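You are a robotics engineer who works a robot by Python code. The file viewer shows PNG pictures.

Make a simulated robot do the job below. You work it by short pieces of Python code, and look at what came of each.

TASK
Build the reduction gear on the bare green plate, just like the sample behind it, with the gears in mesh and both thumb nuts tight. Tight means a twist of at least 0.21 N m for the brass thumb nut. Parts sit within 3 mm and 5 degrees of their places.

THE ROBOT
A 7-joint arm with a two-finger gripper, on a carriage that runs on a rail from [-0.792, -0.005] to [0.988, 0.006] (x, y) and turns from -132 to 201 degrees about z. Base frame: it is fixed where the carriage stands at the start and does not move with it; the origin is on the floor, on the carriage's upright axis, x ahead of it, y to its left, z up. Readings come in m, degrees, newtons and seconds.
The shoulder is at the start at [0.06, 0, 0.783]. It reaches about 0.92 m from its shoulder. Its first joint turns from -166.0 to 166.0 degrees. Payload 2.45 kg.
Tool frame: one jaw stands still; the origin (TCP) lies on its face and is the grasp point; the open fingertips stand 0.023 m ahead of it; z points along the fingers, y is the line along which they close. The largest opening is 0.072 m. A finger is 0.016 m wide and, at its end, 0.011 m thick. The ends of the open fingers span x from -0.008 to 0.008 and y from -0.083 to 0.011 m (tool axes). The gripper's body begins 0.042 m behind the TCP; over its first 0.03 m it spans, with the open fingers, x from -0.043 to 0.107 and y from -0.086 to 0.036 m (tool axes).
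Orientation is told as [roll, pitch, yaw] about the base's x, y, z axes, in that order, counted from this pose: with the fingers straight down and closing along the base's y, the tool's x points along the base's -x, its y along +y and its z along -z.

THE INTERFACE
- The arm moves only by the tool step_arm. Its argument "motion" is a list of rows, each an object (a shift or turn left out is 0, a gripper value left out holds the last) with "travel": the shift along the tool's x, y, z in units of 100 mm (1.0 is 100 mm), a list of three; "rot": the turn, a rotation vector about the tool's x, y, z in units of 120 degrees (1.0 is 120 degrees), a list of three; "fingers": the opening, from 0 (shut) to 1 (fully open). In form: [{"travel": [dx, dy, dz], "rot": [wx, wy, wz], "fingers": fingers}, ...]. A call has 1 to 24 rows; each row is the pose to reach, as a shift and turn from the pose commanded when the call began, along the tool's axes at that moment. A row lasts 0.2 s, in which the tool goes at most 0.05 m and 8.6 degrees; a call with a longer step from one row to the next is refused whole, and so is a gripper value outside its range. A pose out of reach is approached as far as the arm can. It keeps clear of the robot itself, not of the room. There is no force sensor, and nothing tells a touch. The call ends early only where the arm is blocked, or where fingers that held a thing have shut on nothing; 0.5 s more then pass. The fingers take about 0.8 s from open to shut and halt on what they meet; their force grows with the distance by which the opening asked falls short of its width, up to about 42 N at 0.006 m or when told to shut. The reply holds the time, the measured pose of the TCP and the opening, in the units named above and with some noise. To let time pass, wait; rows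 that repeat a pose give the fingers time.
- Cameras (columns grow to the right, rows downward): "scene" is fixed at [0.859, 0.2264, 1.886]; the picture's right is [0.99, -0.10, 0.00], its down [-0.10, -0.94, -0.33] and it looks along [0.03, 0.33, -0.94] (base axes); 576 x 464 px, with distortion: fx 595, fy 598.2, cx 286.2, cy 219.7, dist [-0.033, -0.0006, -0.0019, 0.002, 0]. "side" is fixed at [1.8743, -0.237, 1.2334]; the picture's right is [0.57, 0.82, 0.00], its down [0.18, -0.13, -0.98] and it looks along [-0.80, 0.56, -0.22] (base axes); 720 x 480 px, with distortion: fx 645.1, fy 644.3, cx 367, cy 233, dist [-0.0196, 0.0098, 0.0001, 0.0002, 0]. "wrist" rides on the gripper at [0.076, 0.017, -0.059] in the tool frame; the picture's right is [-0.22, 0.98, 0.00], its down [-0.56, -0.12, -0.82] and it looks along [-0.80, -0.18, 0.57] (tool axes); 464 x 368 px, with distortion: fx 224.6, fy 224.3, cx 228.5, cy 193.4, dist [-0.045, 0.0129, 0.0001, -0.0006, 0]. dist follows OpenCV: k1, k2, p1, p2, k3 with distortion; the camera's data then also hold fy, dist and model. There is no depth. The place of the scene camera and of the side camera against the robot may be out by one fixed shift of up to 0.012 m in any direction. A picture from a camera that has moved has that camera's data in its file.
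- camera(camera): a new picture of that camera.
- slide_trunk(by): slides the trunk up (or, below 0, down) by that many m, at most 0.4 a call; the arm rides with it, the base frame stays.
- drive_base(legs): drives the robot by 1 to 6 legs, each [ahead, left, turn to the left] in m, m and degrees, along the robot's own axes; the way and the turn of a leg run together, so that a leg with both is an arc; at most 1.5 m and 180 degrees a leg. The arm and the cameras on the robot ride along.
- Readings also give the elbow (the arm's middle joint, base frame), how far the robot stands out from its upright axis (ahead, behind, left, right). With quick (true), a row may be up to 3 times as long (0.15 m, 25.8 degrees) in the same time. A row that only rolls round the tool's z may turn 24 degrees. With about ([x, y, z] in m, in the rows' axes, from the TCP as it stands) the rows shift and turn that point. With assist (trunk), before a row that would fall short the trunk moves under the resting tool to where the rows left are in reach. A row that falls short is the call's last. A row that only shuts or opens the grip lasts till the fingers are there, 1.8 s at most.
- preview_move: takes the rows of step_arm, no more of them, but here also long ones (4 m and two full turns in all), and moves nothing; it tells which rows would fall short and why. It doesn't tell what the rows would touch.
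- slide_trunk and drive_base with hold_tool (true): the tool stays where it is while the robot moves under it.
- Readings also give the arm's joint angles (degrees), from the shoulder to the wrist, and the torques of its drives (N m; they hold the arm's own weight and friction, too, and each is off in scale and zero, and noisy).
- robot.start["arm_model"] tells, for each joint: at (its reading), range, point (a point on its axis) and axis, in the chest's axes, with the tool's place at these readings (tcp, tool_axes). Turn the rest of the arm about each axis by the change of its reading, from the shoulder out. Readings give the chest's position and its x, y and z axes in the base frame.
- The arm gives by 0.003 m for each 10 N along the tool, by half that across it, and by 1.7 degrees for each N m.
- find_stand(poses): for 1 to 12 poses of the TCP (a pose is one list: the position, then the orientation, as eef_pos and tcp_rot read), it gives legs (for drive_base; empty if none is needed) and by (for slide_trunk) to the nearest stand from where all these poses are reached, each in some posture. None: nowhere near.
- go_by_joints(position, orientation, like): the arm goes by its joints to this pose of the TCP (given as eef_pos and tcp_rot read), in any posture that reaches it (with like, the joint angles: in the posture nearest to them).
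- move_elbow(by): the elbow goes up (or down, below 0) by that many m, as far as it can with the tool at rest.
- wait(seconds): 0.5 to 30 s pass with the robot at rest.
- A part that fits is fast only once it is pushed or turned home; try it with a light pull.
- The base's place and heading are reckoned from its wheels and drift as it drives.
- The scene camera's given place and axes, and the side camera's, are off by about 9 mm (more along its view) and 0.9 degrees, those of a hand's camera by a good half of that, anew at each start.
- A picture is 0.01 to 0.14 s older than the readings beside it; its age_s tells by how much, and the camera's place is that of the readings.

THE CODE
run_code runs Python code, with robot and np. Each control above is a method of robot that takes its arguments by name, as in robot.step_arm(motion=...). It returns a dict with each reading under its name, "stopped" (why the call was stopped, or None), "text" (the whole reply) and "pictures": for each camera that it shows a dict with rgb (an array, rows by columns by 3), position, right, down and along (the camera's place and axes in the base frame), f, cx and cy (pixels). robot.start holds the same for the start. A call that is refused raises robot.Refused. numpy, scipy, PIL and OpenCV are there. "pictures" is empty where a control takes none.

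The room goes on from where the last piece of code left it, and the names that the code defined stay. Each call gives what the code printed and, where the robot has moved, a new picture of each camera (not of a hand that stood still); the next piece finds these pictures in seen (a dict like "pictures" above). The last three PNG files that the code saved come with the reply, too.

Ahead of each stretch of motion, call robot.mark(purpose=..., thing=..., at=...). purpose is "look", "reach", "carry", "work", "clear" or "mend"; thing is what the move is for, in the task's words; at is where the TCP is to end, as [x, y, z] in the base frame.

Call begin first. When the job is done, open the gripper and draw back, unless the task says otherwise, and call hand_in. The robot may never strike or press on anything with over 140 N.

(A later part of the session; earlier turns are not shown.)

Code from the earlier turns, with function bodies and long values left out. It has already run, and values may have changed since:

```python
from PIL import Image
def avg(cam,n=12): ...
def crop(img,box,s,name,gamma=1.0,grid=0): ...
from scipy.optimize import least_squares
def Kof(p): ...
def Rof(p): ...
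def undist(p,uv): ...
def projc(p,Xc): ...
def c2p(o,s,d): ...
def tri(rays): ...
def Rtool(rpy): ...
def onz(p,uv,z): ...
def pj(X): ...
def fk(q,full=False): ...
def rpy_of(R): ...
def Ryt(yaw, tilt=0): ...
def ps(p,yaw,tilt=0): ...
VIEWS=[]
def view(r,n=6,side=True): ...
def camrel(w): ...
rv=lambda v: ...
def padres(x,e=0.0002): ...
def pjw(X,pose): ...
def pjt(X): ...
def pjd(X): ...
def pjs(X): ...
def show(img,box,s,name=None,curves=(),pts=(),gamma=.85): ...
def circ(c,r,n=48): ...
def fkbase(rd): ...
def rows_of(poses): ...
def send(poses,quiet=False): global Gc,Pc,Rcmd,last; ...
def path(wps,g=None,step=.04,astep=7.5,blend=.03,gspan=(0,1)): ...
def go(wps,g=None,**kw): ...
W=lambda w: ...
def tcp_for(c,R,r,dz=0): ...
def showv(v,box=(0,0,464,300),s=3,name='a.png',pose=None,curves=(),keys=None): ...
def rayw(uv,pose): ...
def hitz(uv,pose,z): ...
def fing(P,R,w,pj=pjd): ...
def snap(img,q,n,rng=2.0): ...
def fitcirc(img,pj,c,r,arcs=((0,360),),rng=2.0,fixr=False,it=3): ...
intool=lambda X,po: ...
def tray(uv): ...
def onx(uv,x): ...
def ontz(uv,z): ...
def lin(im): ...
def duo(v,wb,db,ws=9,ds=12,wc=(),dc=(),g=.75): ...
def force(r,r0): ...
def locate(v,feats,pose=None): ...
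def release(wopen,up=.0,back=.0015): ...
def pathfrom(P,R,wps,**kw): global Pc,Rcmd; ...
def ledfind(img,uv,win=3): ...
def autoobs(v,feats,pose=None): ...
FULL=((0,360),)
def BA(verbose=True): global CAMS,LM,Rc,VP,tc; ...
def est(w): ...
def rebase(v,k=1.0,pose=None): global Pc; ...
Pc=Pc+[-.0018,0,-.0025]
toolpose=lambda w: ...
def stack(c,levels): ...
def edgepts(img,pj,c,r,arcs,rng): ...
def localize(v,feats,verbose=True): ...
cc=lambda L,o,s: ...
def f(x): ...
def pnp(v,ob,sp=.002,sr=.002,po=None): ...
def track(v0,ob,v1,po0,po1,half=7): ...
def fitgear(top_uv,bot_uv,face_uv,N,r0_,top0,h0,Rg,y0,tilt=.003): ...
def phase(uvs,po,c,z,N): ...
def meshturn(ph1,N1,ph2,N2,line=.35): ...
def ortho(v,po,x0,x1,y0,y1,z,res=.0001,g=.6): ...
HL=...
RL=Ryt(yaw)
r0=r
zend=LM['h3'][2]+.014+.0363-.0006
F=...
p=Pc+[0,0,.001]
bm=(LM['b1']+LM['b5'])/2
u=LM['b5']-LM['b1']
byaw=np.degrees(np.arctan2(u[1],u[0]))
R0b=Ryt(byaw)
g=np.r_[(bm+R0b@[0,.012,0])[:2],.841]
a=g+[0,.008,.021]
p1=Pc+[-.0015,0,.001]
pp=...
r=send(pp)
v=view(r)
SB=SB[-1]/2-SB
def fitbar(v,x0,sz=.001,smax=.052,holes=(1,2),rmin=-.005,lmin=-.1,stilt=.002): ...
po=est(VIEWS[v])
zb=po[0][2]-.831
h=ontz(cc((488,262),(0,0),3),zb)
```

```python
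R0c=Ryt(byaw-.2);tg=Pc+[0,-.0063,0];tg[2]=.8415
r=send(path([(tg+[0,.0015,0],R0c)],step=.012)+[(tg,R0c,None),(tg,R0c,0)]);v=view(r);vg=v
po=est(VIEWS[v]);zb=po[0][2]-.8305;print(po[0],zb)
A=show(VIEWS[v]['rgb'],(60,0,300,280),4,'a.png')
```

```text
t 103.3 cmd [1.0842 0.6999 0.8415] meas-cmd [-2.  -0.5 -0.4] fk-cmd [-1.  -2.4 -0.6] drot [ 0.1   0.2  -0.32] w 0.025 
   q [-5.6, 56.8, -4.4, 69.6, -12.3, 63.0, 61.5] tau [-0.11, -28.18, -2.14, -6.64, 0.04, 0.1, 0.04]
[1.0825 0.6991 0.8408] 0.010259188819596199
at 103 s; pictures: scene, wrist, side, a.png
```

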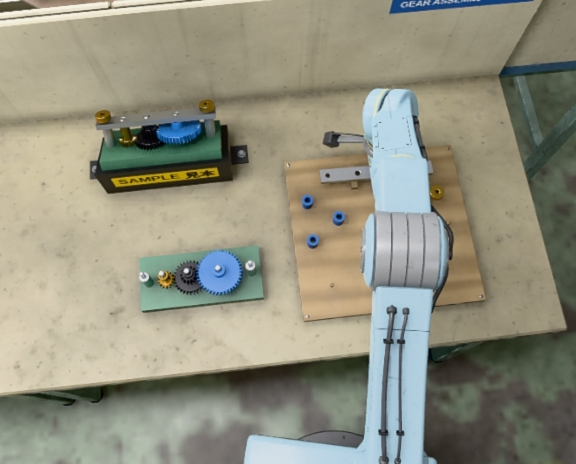

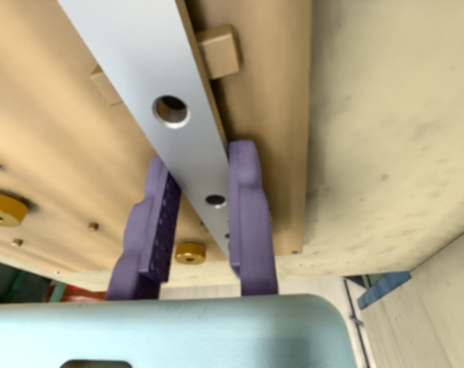

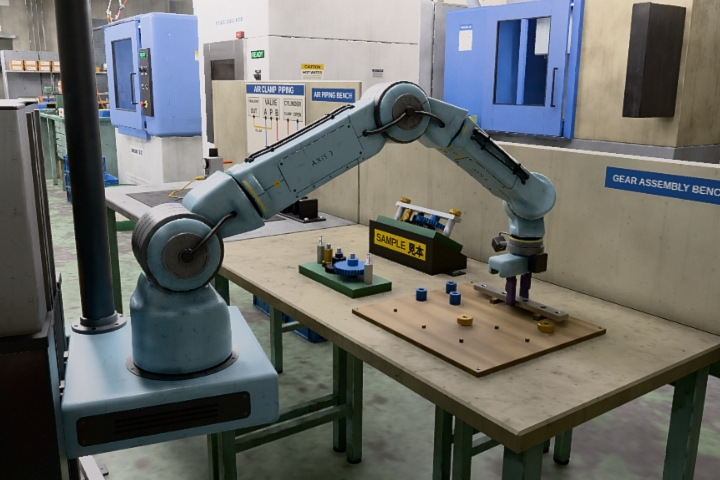

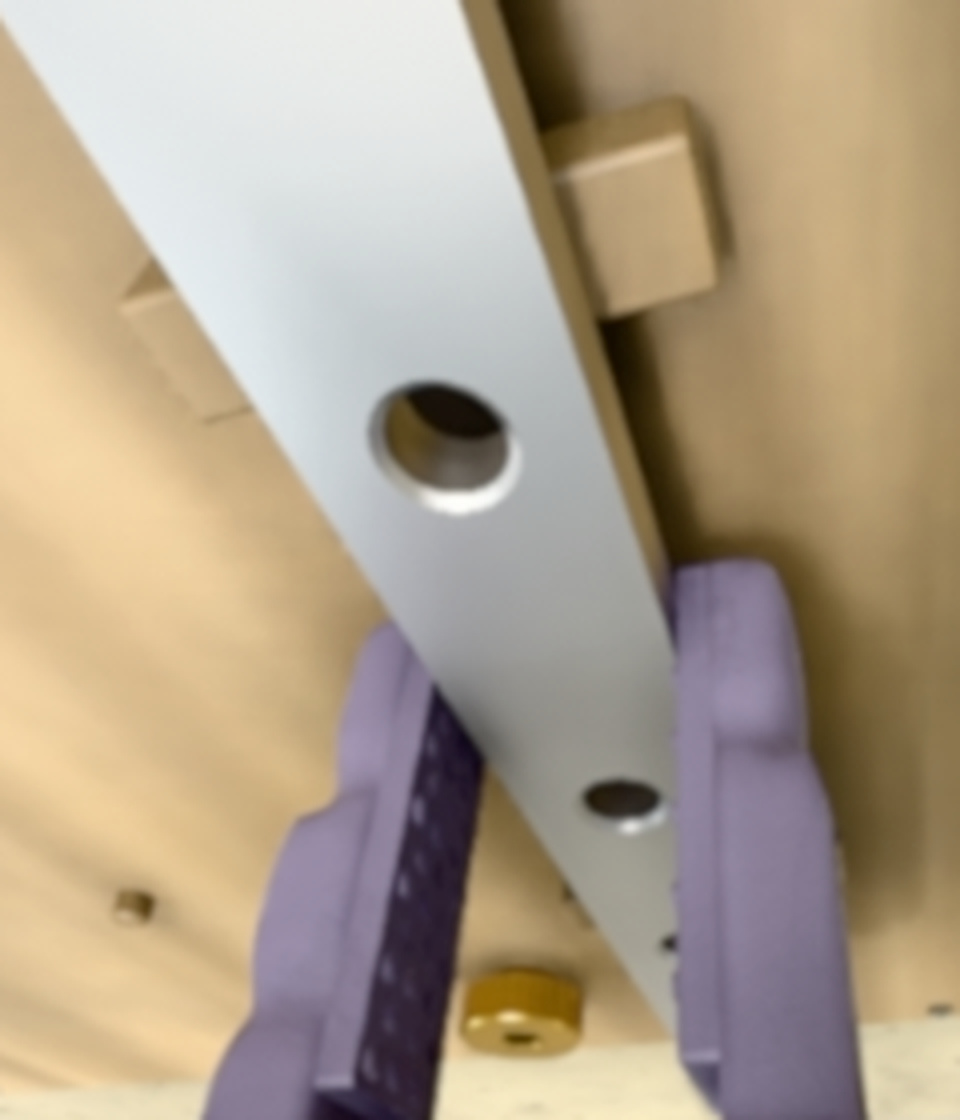

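```python
for uv in [(445,446),(624,806)]: print(ontz(cc(uv,(60,0),4),zb)*1e3)
h=ontz(cc((445,446),(60,0),4),zb)
xb,q=fitbar(v,np.array([h[0]-SB[1],h[1],zb,0,.013,.0058,0,0]),rmin=.012)
pm=(LM['pLs']+LM['pRs'])/2;u=LM['pRs']-LM['pLs'];pyaw=np.degrees(np.arctan2(u[1],u[0]));print(pm,pyaw)
RT=Ryt(180+pyaw+np.degrees(xb[3]));HBAR=xb[:3]+[0,0,.010]
tg=np.r_[pm[:2],.8854+.018]-RT@HBAR
robot.mark(purpose='carry',thing='top bar',at=(pm-RT@HBAR).tolist())
def barpath(astep): return path([(Pc+[0,0,.075],R0c),([.92,.585,.95],Ryt(90)),([tg[0],tg[1],.955],RT),(tg,RT)],blend=.02,astep=astep,step=.035)
pp=barpath(14);print(len(pp),robot.preview_move(motion=rows_of(pp))['text'])
try: r=send(pp)
except robot.Refused as ex:
    print('refused',ex);r=send(barpath(8.4))
v=view(r);r0=r;vq=v
A=showv(v,(0,0,464,280),3,'b.png',keys=['t1','t2','t3','pLs','pRs','pLt','pRt','FR','BR','BL','FL','bolt'])
```

```text
[ 35.701  -12.1954  10.2592]
[-18.8554 -11.8922  10.2592]
centre [ -0.5824 -12.3422  10.3114] yaw -0.05032618482262913 hw,r [12.9616  5.3158] tilt [-0.0113  0.0294] 0.8039245535510074
[0.7293 0.5137 0.8638] 0.2765341209082681
17 every row is in reach
refused row 4 steps farther than a row can; nothing moved
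t 108.5 cmd [0.7403 0.5059 0.9547] meas-cmd [ 0.1 -0.8  0.8] fk-cmd [ 1.2 -2.1  1.6] drot [ 0.02  0.3  -0.13] w 0.025 
   q [-13.8, 34.6, 38.7, 102.8, -42.8, 60.7, -50.5] tau [0.19, -20.11, 2.26, -6.87, -0.05, -0.1, 0.06]
t 109.5 cmd [0.73   0.5014 0.9237] meas-cmd [-0.9 -1.8 -0.3] fk-cmd [ 1.2 -2.2 -0.4] drot [-0.1  -0.1  -0.03] w 0.025 
   q [-15.1, 38.1, 39.1, 104.4, -46.4, 56.9, -49.0] tau [0.07, -21.19, 2.68, -6.26, -0.02, 0.06, 0.02]
{'t1': (691, 573), 't2': (646, 451), 't3': (544, 175), 'pLs': (715, 608), 'pLt': (716, 671), 'BL': (590, 553), 'FL': (862, 512)}
at 110 s; pictures: scene, wrist, side, b.png
```

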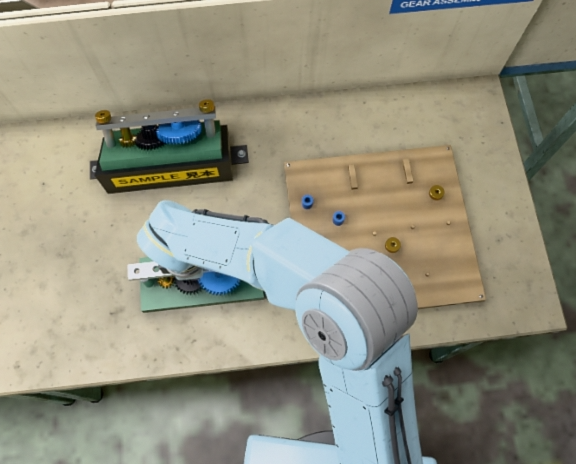

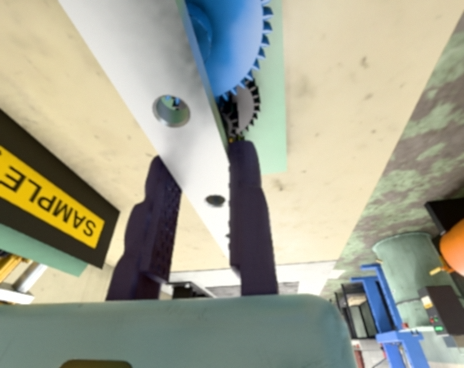

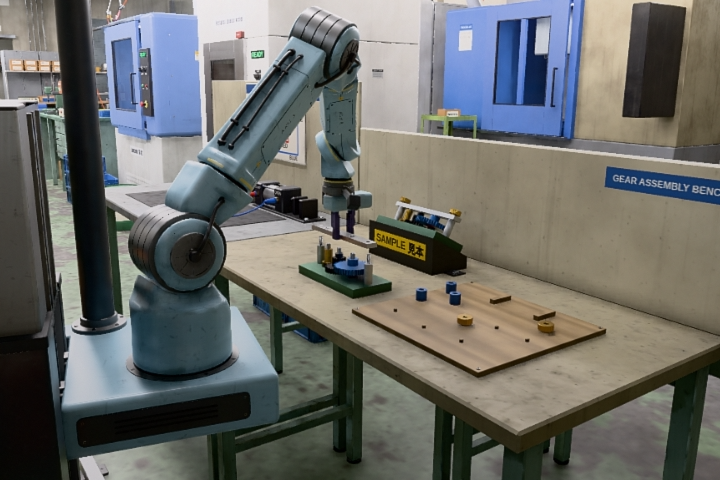

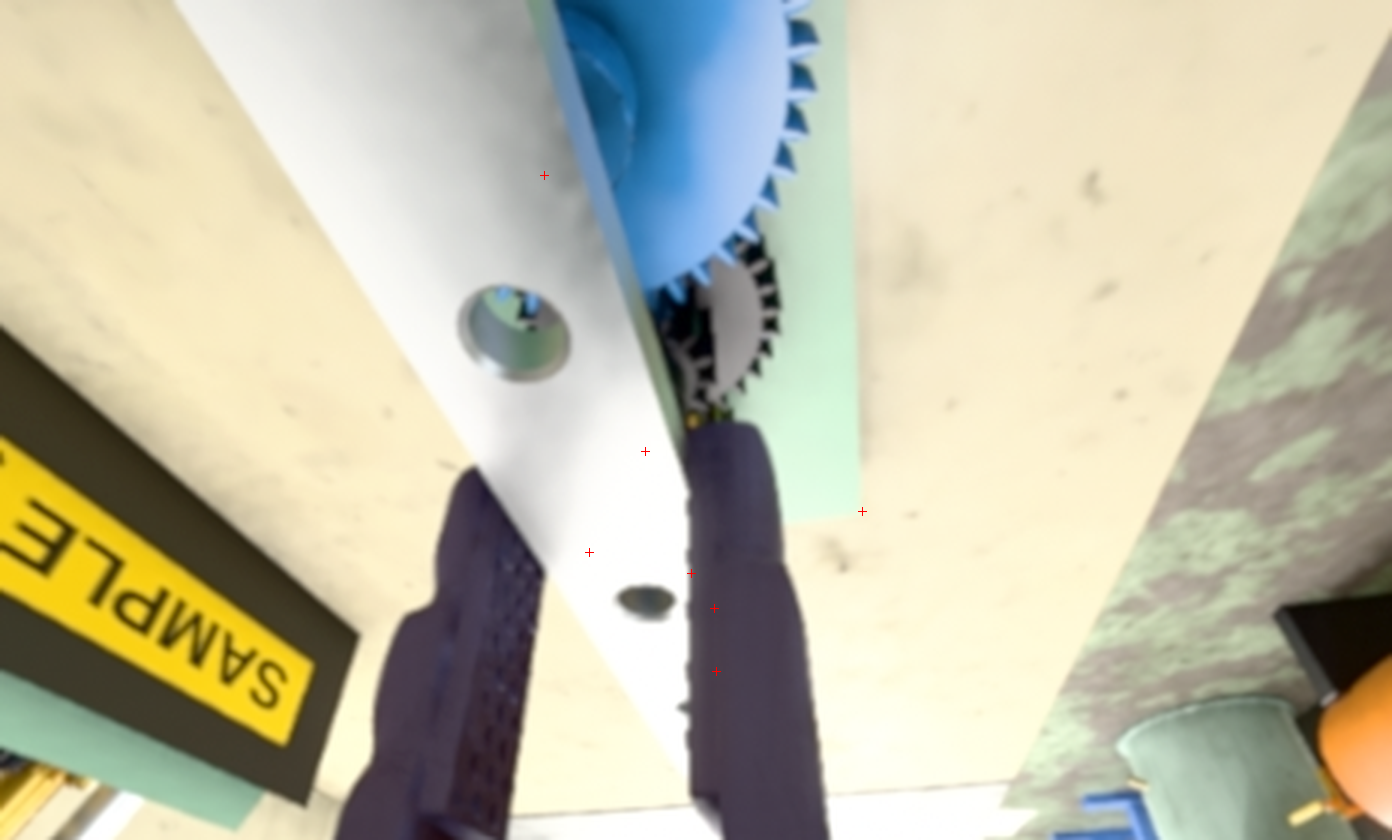

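```python
def barcurves(po):
    Rb=rv([xb[7],xb[6],xb[3]]);T=lambda X:po[0]+(xb[:3]+np.array(X)@Rb.T)@po[1].T;L=.1085;w=.013
    top=[T([[L,w,0],[L,-w,0],[-L,-w,0],[-L,w,0],[L,w,0]])]+[T(circ([s,0,0],.005)) for s in SB]
    bot=[T([[-L,w,0],[-L,w,.01],[L,w,.01],[L,w,0],[L,w,.01],[L,-w,.01],[L,-w,0]])]
    return top,bot,T
def check(v,po):
    top,bot,T=barcurves(po);Sx=avg('scene',6)['rgb']
    A=show(Sx,(120,250,175,300),11,None,[pjs(c) for c in top],gamma=1.2);B=show(VIEWS[v]['side'],(305,215,385,265),11,None,[pjd(c) for c in top[:1]+bot])
    Image.fromarray(np.hstack([A,B])).save('a.png')
    zp=LM['h3'][2];cv=stack(LM['h3'],[(zp+.0265,.0417),(zp+.0265,.0375),(zp+.0415,.012)])+stack(LM['h2'],[(zp+.011,.0317),(zp+.011,.0275)])+[np.linspace(LM['FR'],LM['FL'],30),np.linspace(LM['BL'],LM['FL'],30)]
    show(VIEWS[v]['rgb'],(140,0,310,185),5,'b.png',[pjw(c,po) for c in cv+top[2:3]],gamma=1.1)
    print('left',(LM['pLt']-T([SB[4],0,.01]))*1e3,'right',(LM['pRt']-T([SB[0],0,.01]))*1e3)
po=est(VIEWS[v]);check(v,po)
```

```text
left [ -0.3728   1.0864 -16.9087] right [ -0.5444   1.0692 -17.186 ]
at 110 s; pictures: a.png, b.png
```

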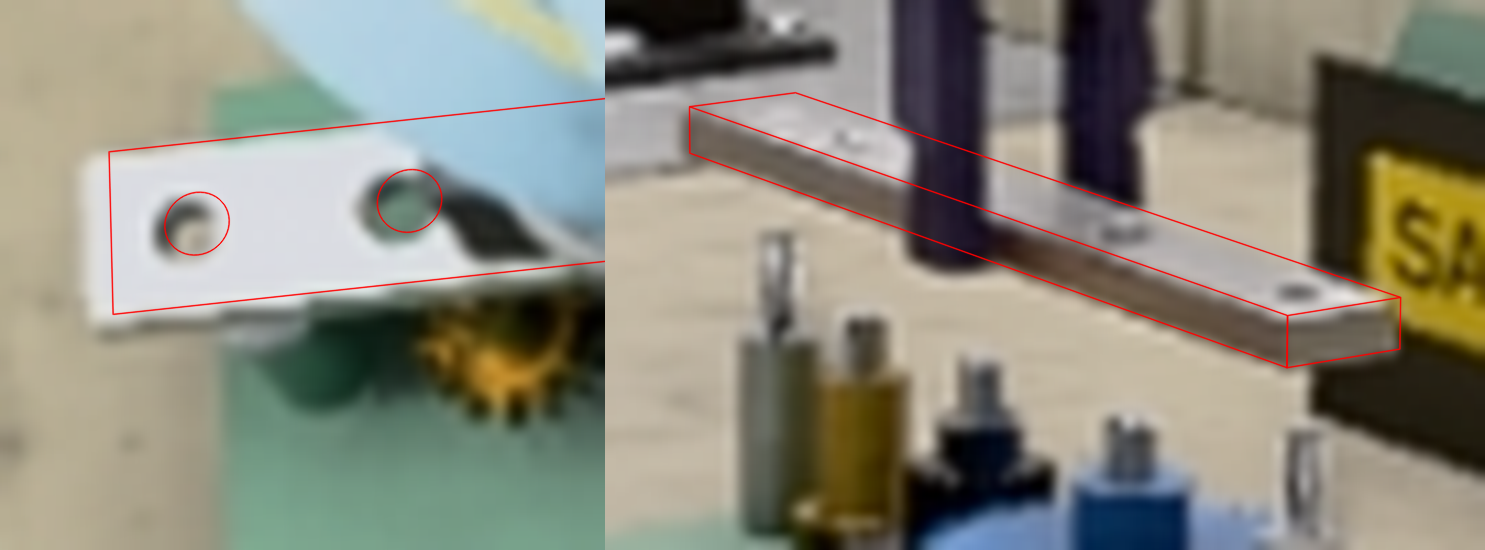

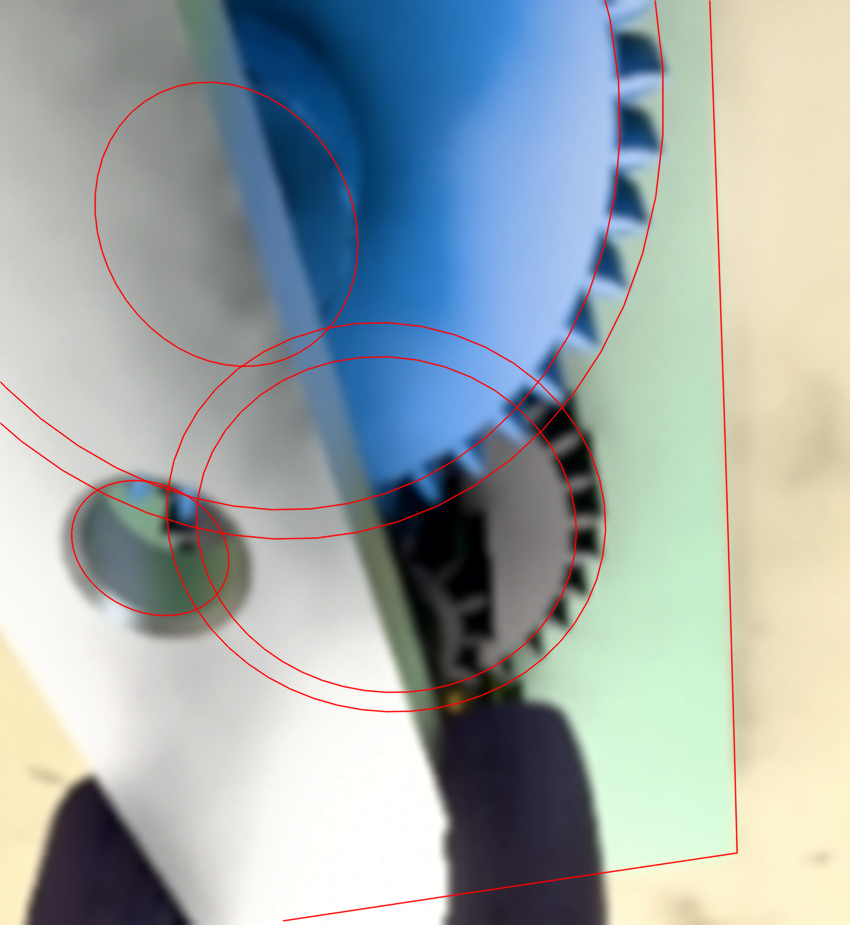

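```python
xb[0]=-.00105;xb[1]=-.0123
def jointfit(po,blue,black,wpts,edge,spts,dpts):
    zp=LM['h3'][2];f=lambda x:(po[0]+x[:3],rv(x[3:6])@po[1])
    def res(x):
        p=f(x);T=barcurves(p)[2];o=[]
        o+=[(np.linalg.norm((hitz(u,p,zp+.0268)-LM['h3'])[:2]-x[6:8])-.0417)/.0002 for u in blue]
        o+=[(np.linalg.norm((hitz(u,p,zp+.0112)-LM['h2'])[:2]-x[8:10])-.0317)/.0003 for u in black]
        for k,u in wpts.items(): o+=list((pjw(LM[k],p)[0]-u)/.6)
        e=LM['FR']-LM['FL'];n=np.array([-e[1],e[0],0])/np.linalg.norm(e);o+=[(hitz(u,p,zp)-LM['FL'])@n/.0004 for u in edge]
        for h,u in spts.items(): o+=list((pjs(T([SB[h],0,0]))[0]-u)/.35)
        for h,u in dpts.items(): o+=list((pjd(T([SB[h],0,0]))[0]-u)/.35)
        return np.r_[o,x[:3]/[.002,.002,.0007],x[3:6]/.002,x[6:]/.0003]
    s=least_squares(res,np.zeros(10),x_scale=.001,loss='soft_l1');print(s.x[:3]*1e3,np.degrees(s.x[3:6]),s.x[6:]*1e3,np.round(s.fun,1));return f(s.x)
o_=(140,0)
pq=jointfit(po,cc([(660,80),(655,154),(643,226),(620,291),(589,345),(518,438),(478,474),(434,503)],o_,5),cc([(597,486),(598,522),(596,560),(586,594),(569,626),(546,656)],o_,5),{'FL':cc((737,853),o_,5)},[cc((712,5),o_,5)],{4:cc((189,227),(120,250),11),3:cc((398,204),(120,250),11)},{0:cc((692,291),(305,215),11),1:cc((519,231),(305,215),11)})
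T=barcurves(pq)[2];print('left',(LM['pLt']-T([SB[4],0,.01]))*1e3,'right',(LM['pRt']-T([SB[0],0,.01]))*1e3)
```

```text
[-1.0456 -0.339  -0.3245] [-0.0107 -0.0582 -0.0043] [ 0.3018  0.1716 -0.2441  0.2631] [ 0.9  0.1  0.4 -0.6 -3.1 -2.   0.1  2.2 -0.  -1.5 -0.7 -0.2  0.5  2.  -0.4 -0.4 -1.3 -0.2  0.2  0.6  0.2 -0.1  0.3 -0.3  0.4 -0.5 -0.2 -0.5 -0.1 -0.5 -0.
  1.   0.6 -0.8  0.9]
left [  1.1185   1.4658 -16.4836] right [  0.9472   1.463  -16.9542]
at 110 s; pictures: none, as the robot has not moved
```

```python
r=go([(Pc+[.0010,.0011,-.0135],RT)],step=.008);v=view(r);r0=r
pe=est(VIEWS[v]);p1=(pe[0]+pq[0]-est(VIEWS[vq])[0],pe[1]);check(v,p1)
```

```text
t 110.6 cmd [0.731  0.5025 0.9102] meas-cmd [ 0.7  0.4 -0.8] fk-cmd [ 0.8 -0.7 -0.5] drot [-0.1  -0.1  -0.03] w 0.025 
   q [-15.6, 39.5, 38.2, 104.5, -47.0, 55.4, -48.0] tau [-0.51, -21.98, 3.14, -6.07, -0.05, 0.03, 0.06]
left [ 0.4063 -1.2602 -3.1563] right [ 0.2345 -1.2553 -3.2749]
at 111 s; pictures: scene, wrist, side, a.png, b.png
```

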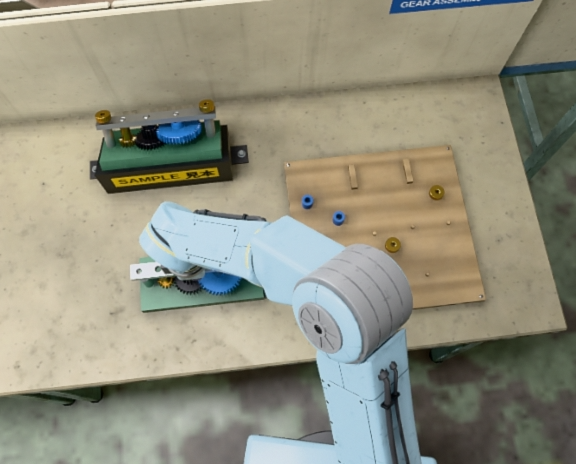

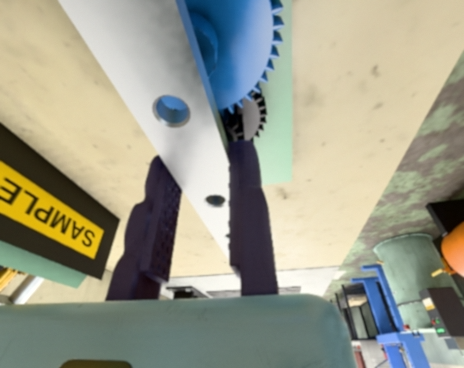

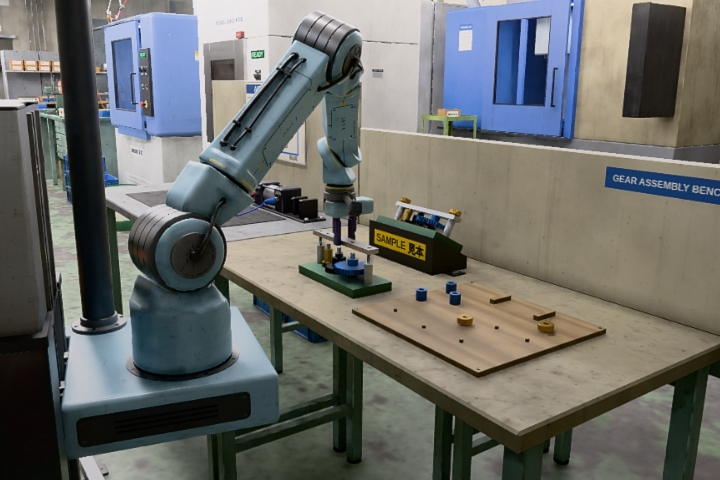

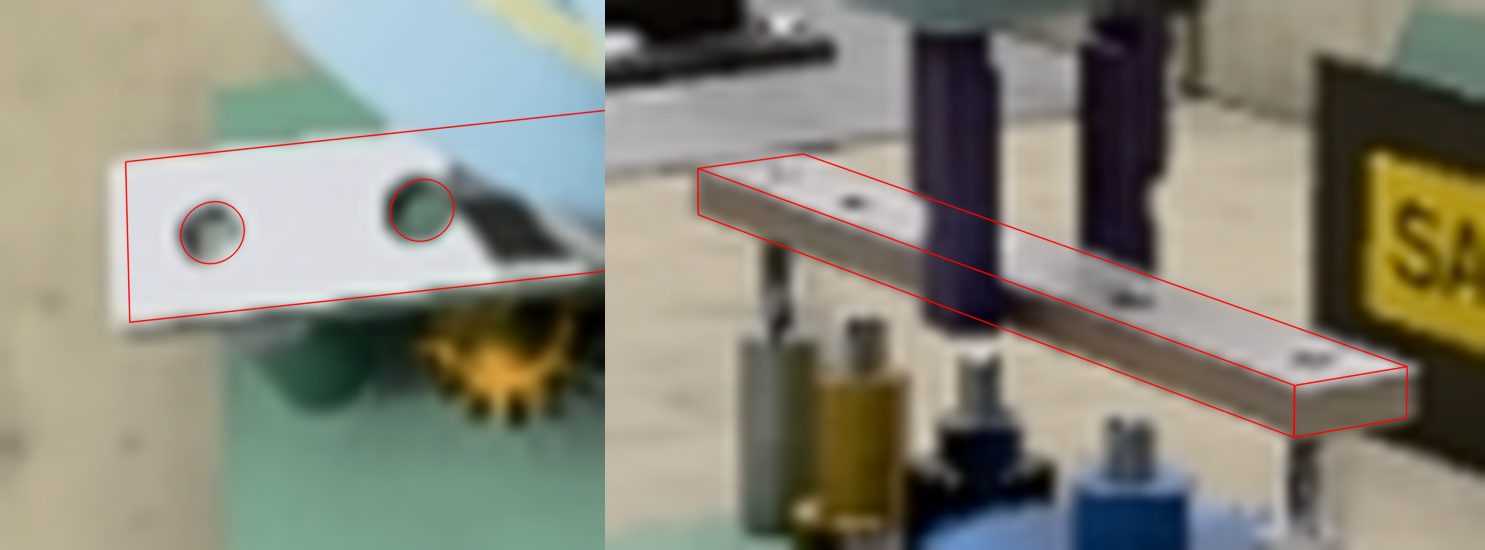

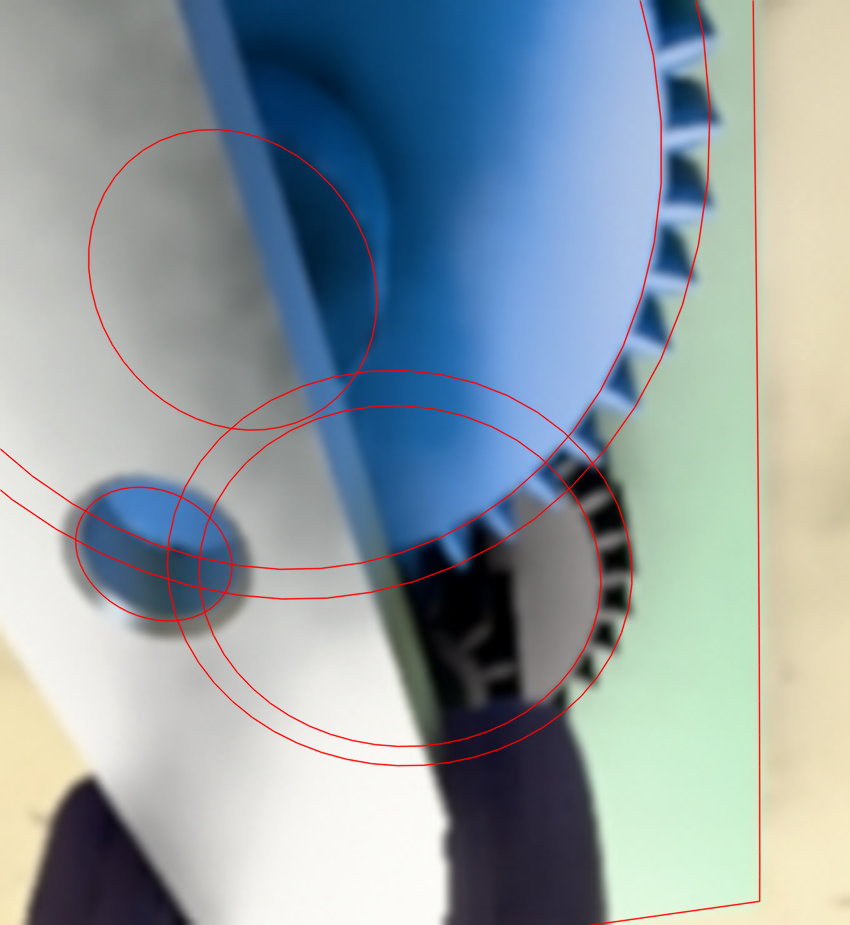

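```python
p=Pc+[.0002,-.0016,-.001]
r=send([(p,RT,None),(p-[0,0,.001],RT,None),(p-[0,0,.003],RT,None),(p-[0,0,.006],RT,None),(p-[0,0,.008],RT,None)]);F=force(r,r0);v=view(r)
pe=est(VIEWS[v]);p1=(pe[0]+pq[0]-est(VIEWS[vq])[0],pe[1]);check(v,p1)
```

```text
t 111.7 cmd [0.7312 0.5009 0.9012] meas-cmd [0.6 0.5 4.4] fk-cmd [ 0.7 -0.4  4.1] drot [ 0.3  -0.1  -0.13] w 0.025 
   q [-16.0, 39.6, 37.7, 105.1, -47.3, 54.3, -46.8] tau [-2.51, -17.37, 3.79, -3.87, 0.47, -0.22, 0.1]
   F on tool [3.8 1.6 9.7] dtau7 0.04
left [ 0.2274 -0.3106  1.2736] right [0.0546 0.0685 0.9231]
at 112 s; pictures: scene, wrist, side, a.png, b.png
```

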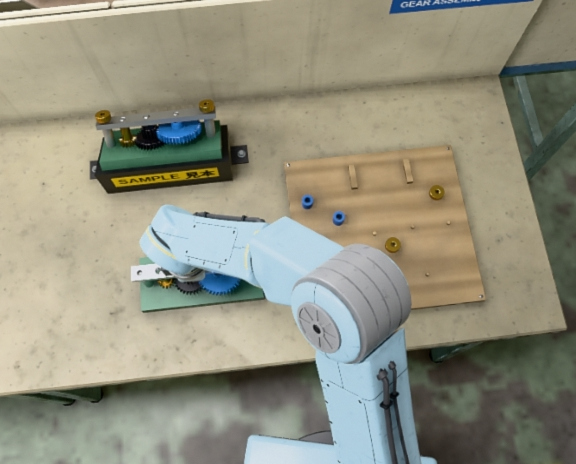

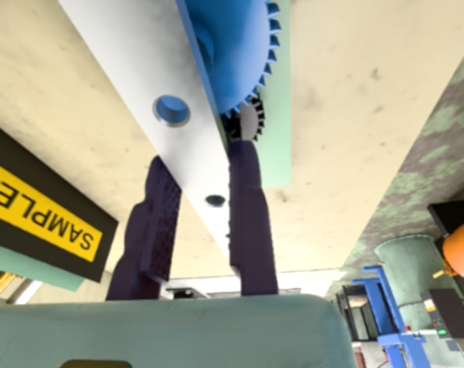

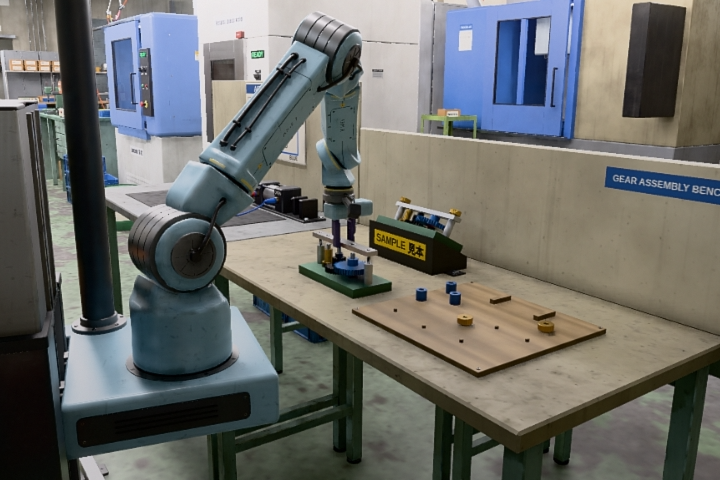

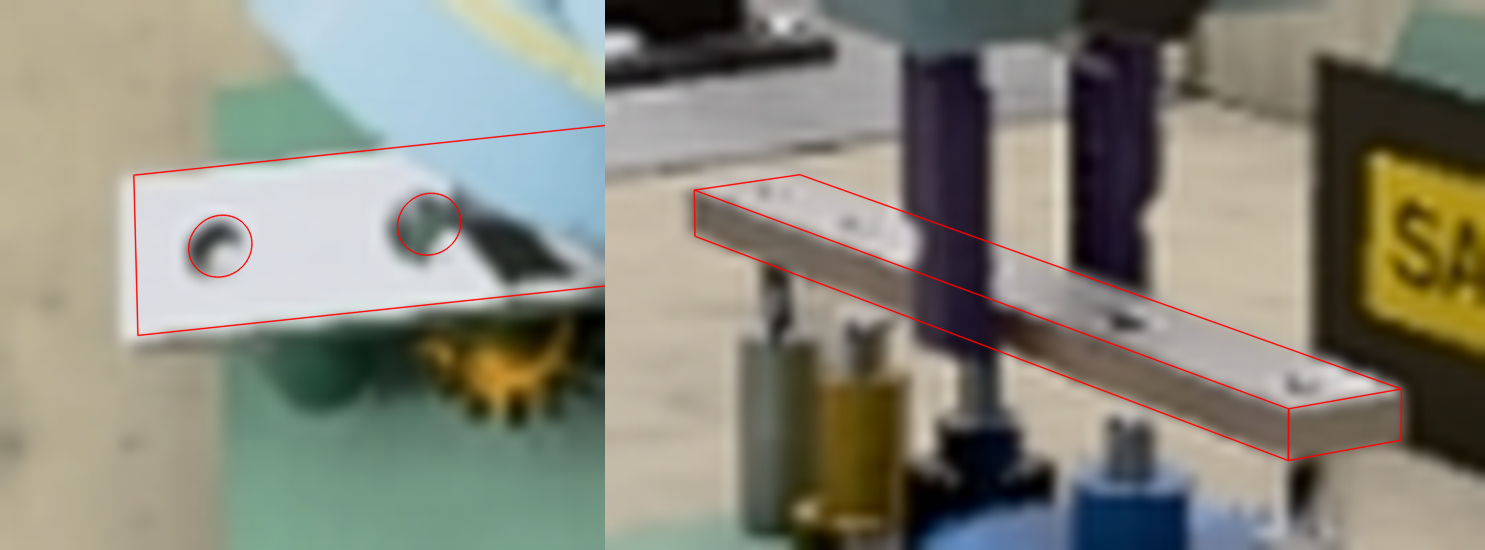

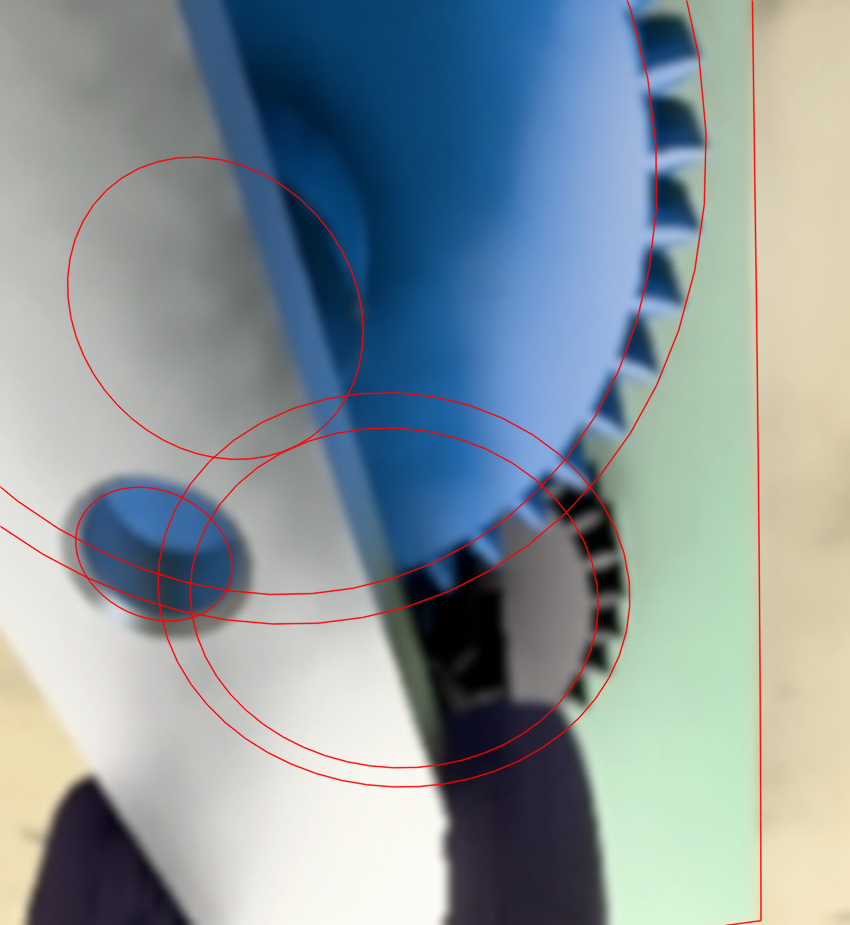

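```python
p=Pc+[.0012,.0007,.0018]
r=send([(p,RT,None),(p-[0,0,.0008],RT,None)]);F=force(r,r0);v=view(r)
pe=est(VIEWS[v]);p1=(pe[0]+pq[0]-est(VIEWS[vq])[0],pe[1]);check(v,p1)
```

```text
t 112.5 cmd [0.7324 0.5016 0.9022] meas-cmd [-1.2 -0.2  2.3] fk-cmd [ 0.3 -1.5  1.4] drot [ 0.   -0.2  -0.03] w 0.025 
   q [-15.8, 39.8, 37.8, 105.2, -47.2, 54.2, -47.0] tau [-0.45, -21.09, 3.43, -5.3, -0.1, -0.03, 0.09]
   F on tool [0.3 0.2 2. ] dtau7 0.03
left [-0.3051  0.0992  2.8039] right [-0.4763  0.0864  2.3371]
at 112 s; pictures: scene, wrist, side, a.png, b.png
```

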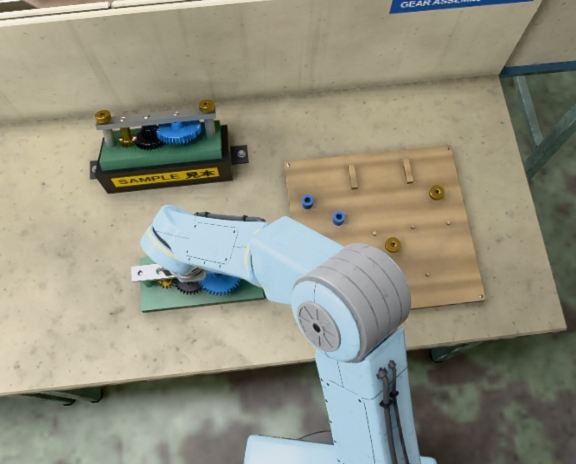

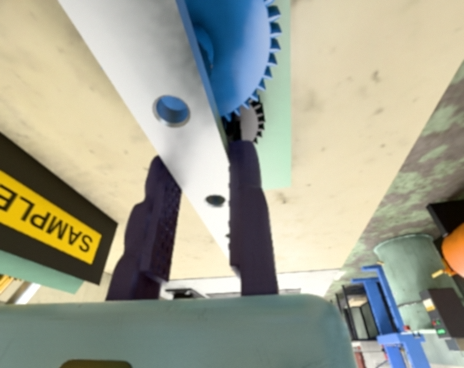

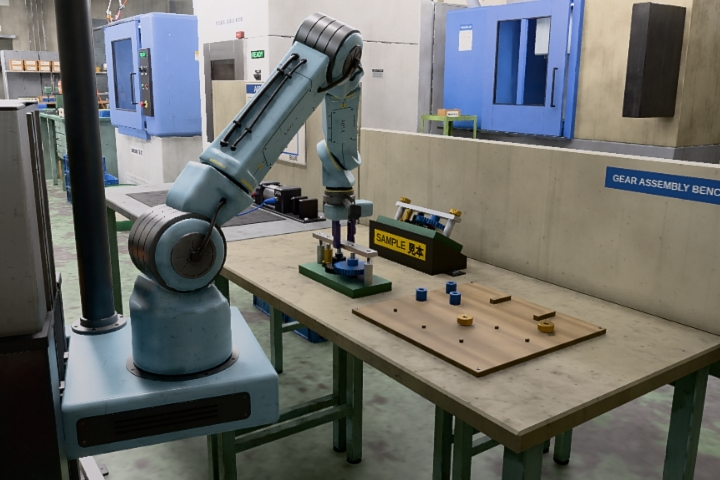

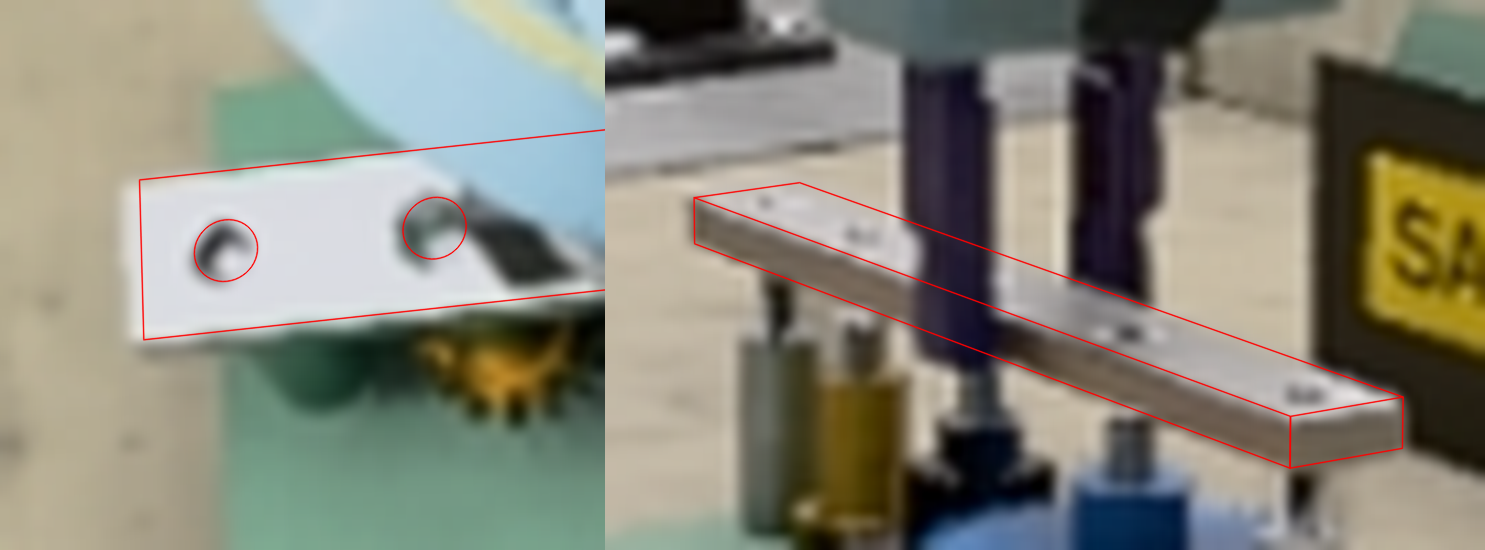

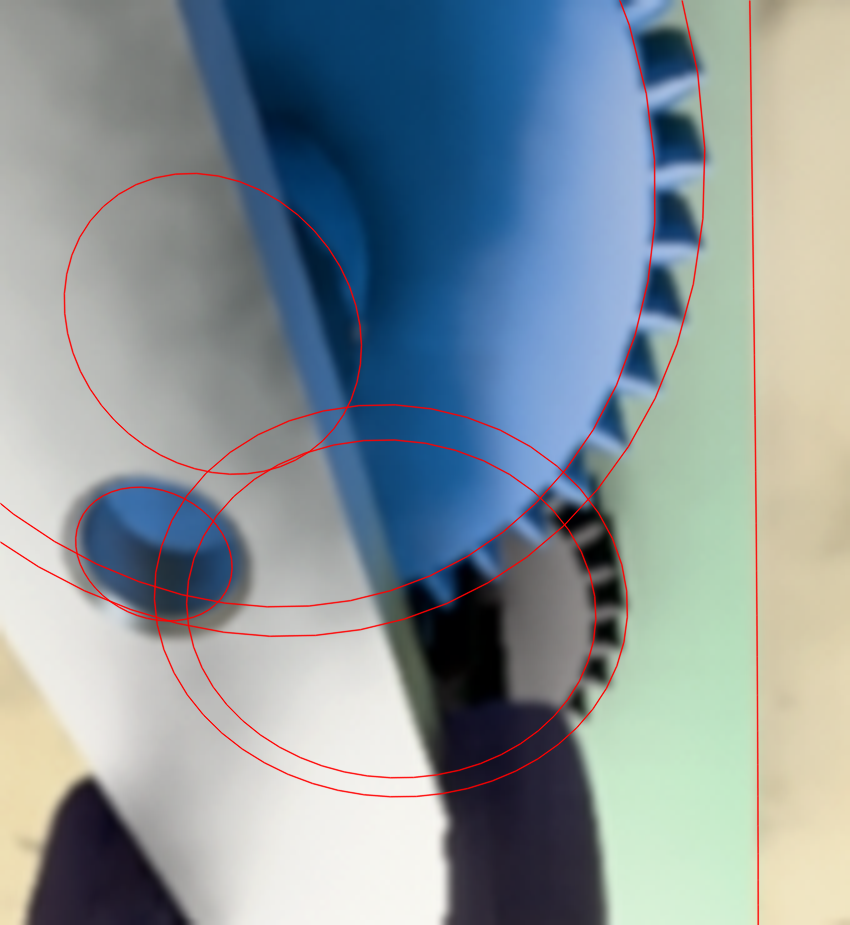

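```python
p=Pc+[.0001,0,0]
r=go([([p[0],p[1],.890],RT)],step=.004);F=force(r,r0)
if F[2]<5:
    r=go([([p[0],p[1],.8825],RT)],step=.004);F=force(r,r0)
v=view(r)
pe=est(VIEWS[v]);p1=(pe[0]+pq[0]-est(VIEWS[vq])[0],pe[1]);check(v,p1)
```

```text
t 113.6 cmd [0.7325 0.5016 0.89  ] meas-cmd [-1.3 -1.  -0.5] fk-cmd [ 0.2 -1.6  1.3] drot [ 0.1  -0.1  -0.13] w 0.025 
   q [-16.4, 40.8, 36.9, 105.8, -47.8, 52.2, -45.4] tau [-1.27, -21.0, 3.21, -4.89, -0.01, 0.03, 0.05]
   F on tool [0.6 1.  2.3] dtau7 -0.01
t 114.4 cmd [0.7325 0.5016 0.8825] meas-cmd [-1.8 -0.   2.7] fk-cmd [-0.6 -1.5  3.1] drot [ 0.1  -0.2  -0.13] w 0.025 
   q [-16.8, 41.4, 36.5, 105.8, -48.1, 51.7, -44.9] tau [-1.61, -17.0, 2.27, -3.75, -0.04, -0.33, 0.09]
   F on tool [ 2.1 -0.3 11.5] dtau7 0.03
left [ 0.3754  0.0803 20.9963] right [ 0.2036  0.252  20.4543]
at 114 s; pictures: scene, wrist, side, a.png, b.png
```

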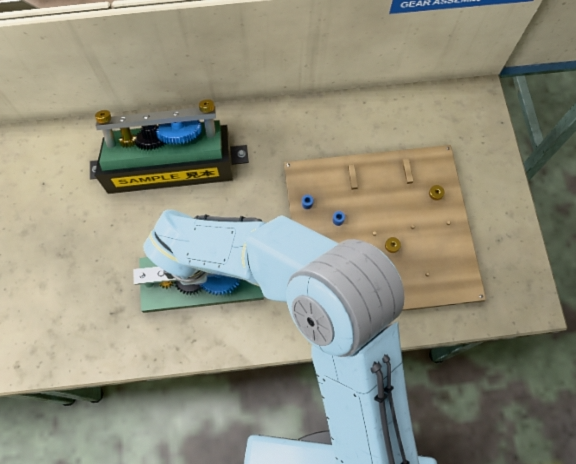

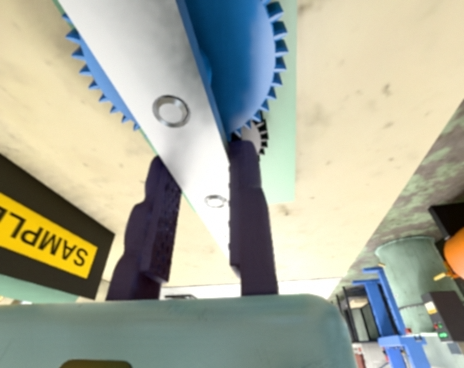

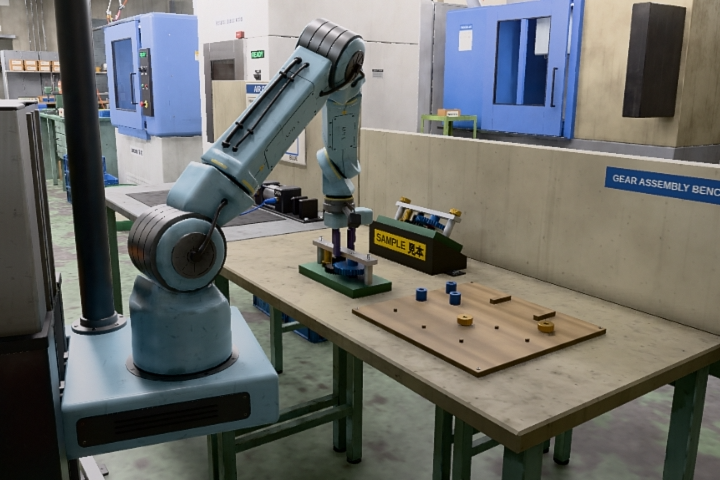

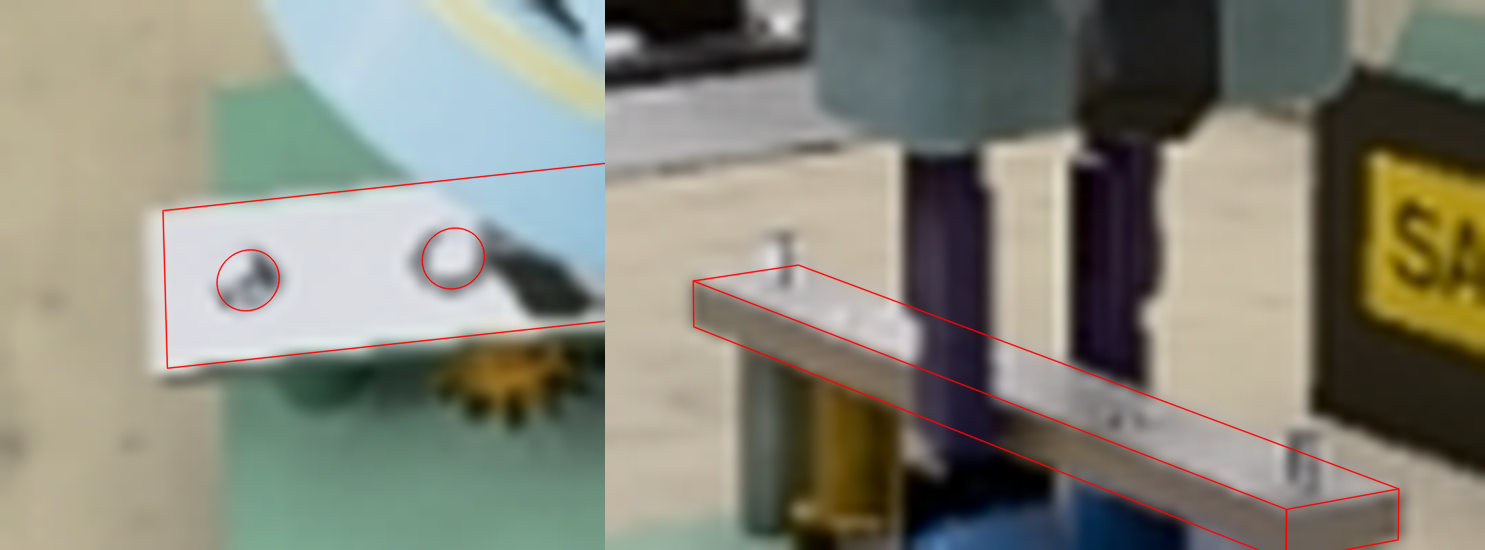

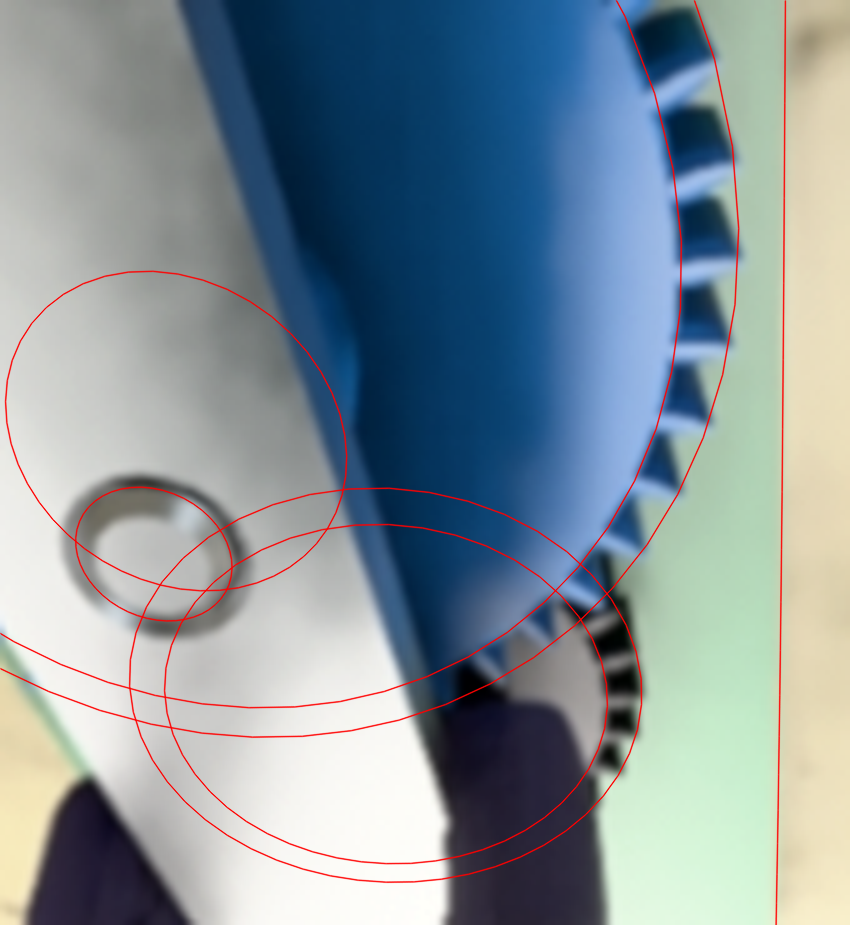

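```python
p=Pc+[0,0,.0018]
robot.mark(purpose='clear',thing='top bar',at=p.tolist())
r=send([(p,RT,W(.042))])
R180=Ryt(180);OFF180=np.array([.0013,.0002,0])
g=np.r_[(LM['nut1']+R180@[0,.0138,0]+OFF180)[:2],.8378];a=g+R180@[0,.006,0]+[0,0,.016]
robot.mark(purpose='reach',thing='first thumb nut',at=g.tolist())
p1=Pc+RT@[0,.002,0]+[0,0,.001]
pp=[(p1,RT,None)]+pathfrom(p1,RT,[([p1[0],p1[1],.935],RT),([.88,.507,.935],R180),([a[0],a[1],.895],R180),(a,R180)],blend=.02)
print(len(pp),robot.preview_move(motion=rows_of(pp))['text'])
r=send(pp);v=view(r)
po=est(VIEWS[v]);c,rr,e=fitcirc(VIEWS[v]['rgbf'],lambda X:pjw(X,po),LM['nut1'],.0142,FULL,rng=4,it=4);print(c,rr,e,intool(c,po)*1e3)
cv=stack(c,[(c[2],rr),(c[2]-.0105,.0145)])
duo(v,(120,80,280,200),(435,280,495,340),ws=5,ds=10,wc=[pjw(x,po) for x in cv],dc=fing(*po,.042))
crop(avg('scene',6)['rgb'],(125,240,275,320),7,'b.png')
```

```text
t 115.3 cmd [0.7325 0.5016 0.8843] meas-cmd [-1.3 -2.  -0.3] fk-cmd [-0.6 -2.9  0.7] drot [ 0.1  -0.2  -0.13] w 0.0421 
   q [-16.9, 41.3, 36.4, 106.1, -48.1, 51.4, -44.6] tau [0.17, -21.51, 2.77, -5.21, -0.06, -0.02, 0.07]
14 every row is in reach
t 118.5 cmd [1.0942 0.5176 0.8538] meas-cmd [2.7 1.5 0.2] fk-cmd [ 2.7  0.3 -0.1] drot [ 0.  -0.1  0.1] w 0.0421 
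   q [26.1, 41.4, 33.2, 112.7, -48.2, 42.8, -83.0] tau [-0.21, -20.59, 2.69, -4.58, -0.01, -0.16, 0.08]
[1.0941 0.5382 0.8257] 0.013579498427521527 0.4106547969962339 [ -2.2745 -18.5883  27.7249]
at 119 s; pictures: scene, wrist, side, a.png, b.png
```

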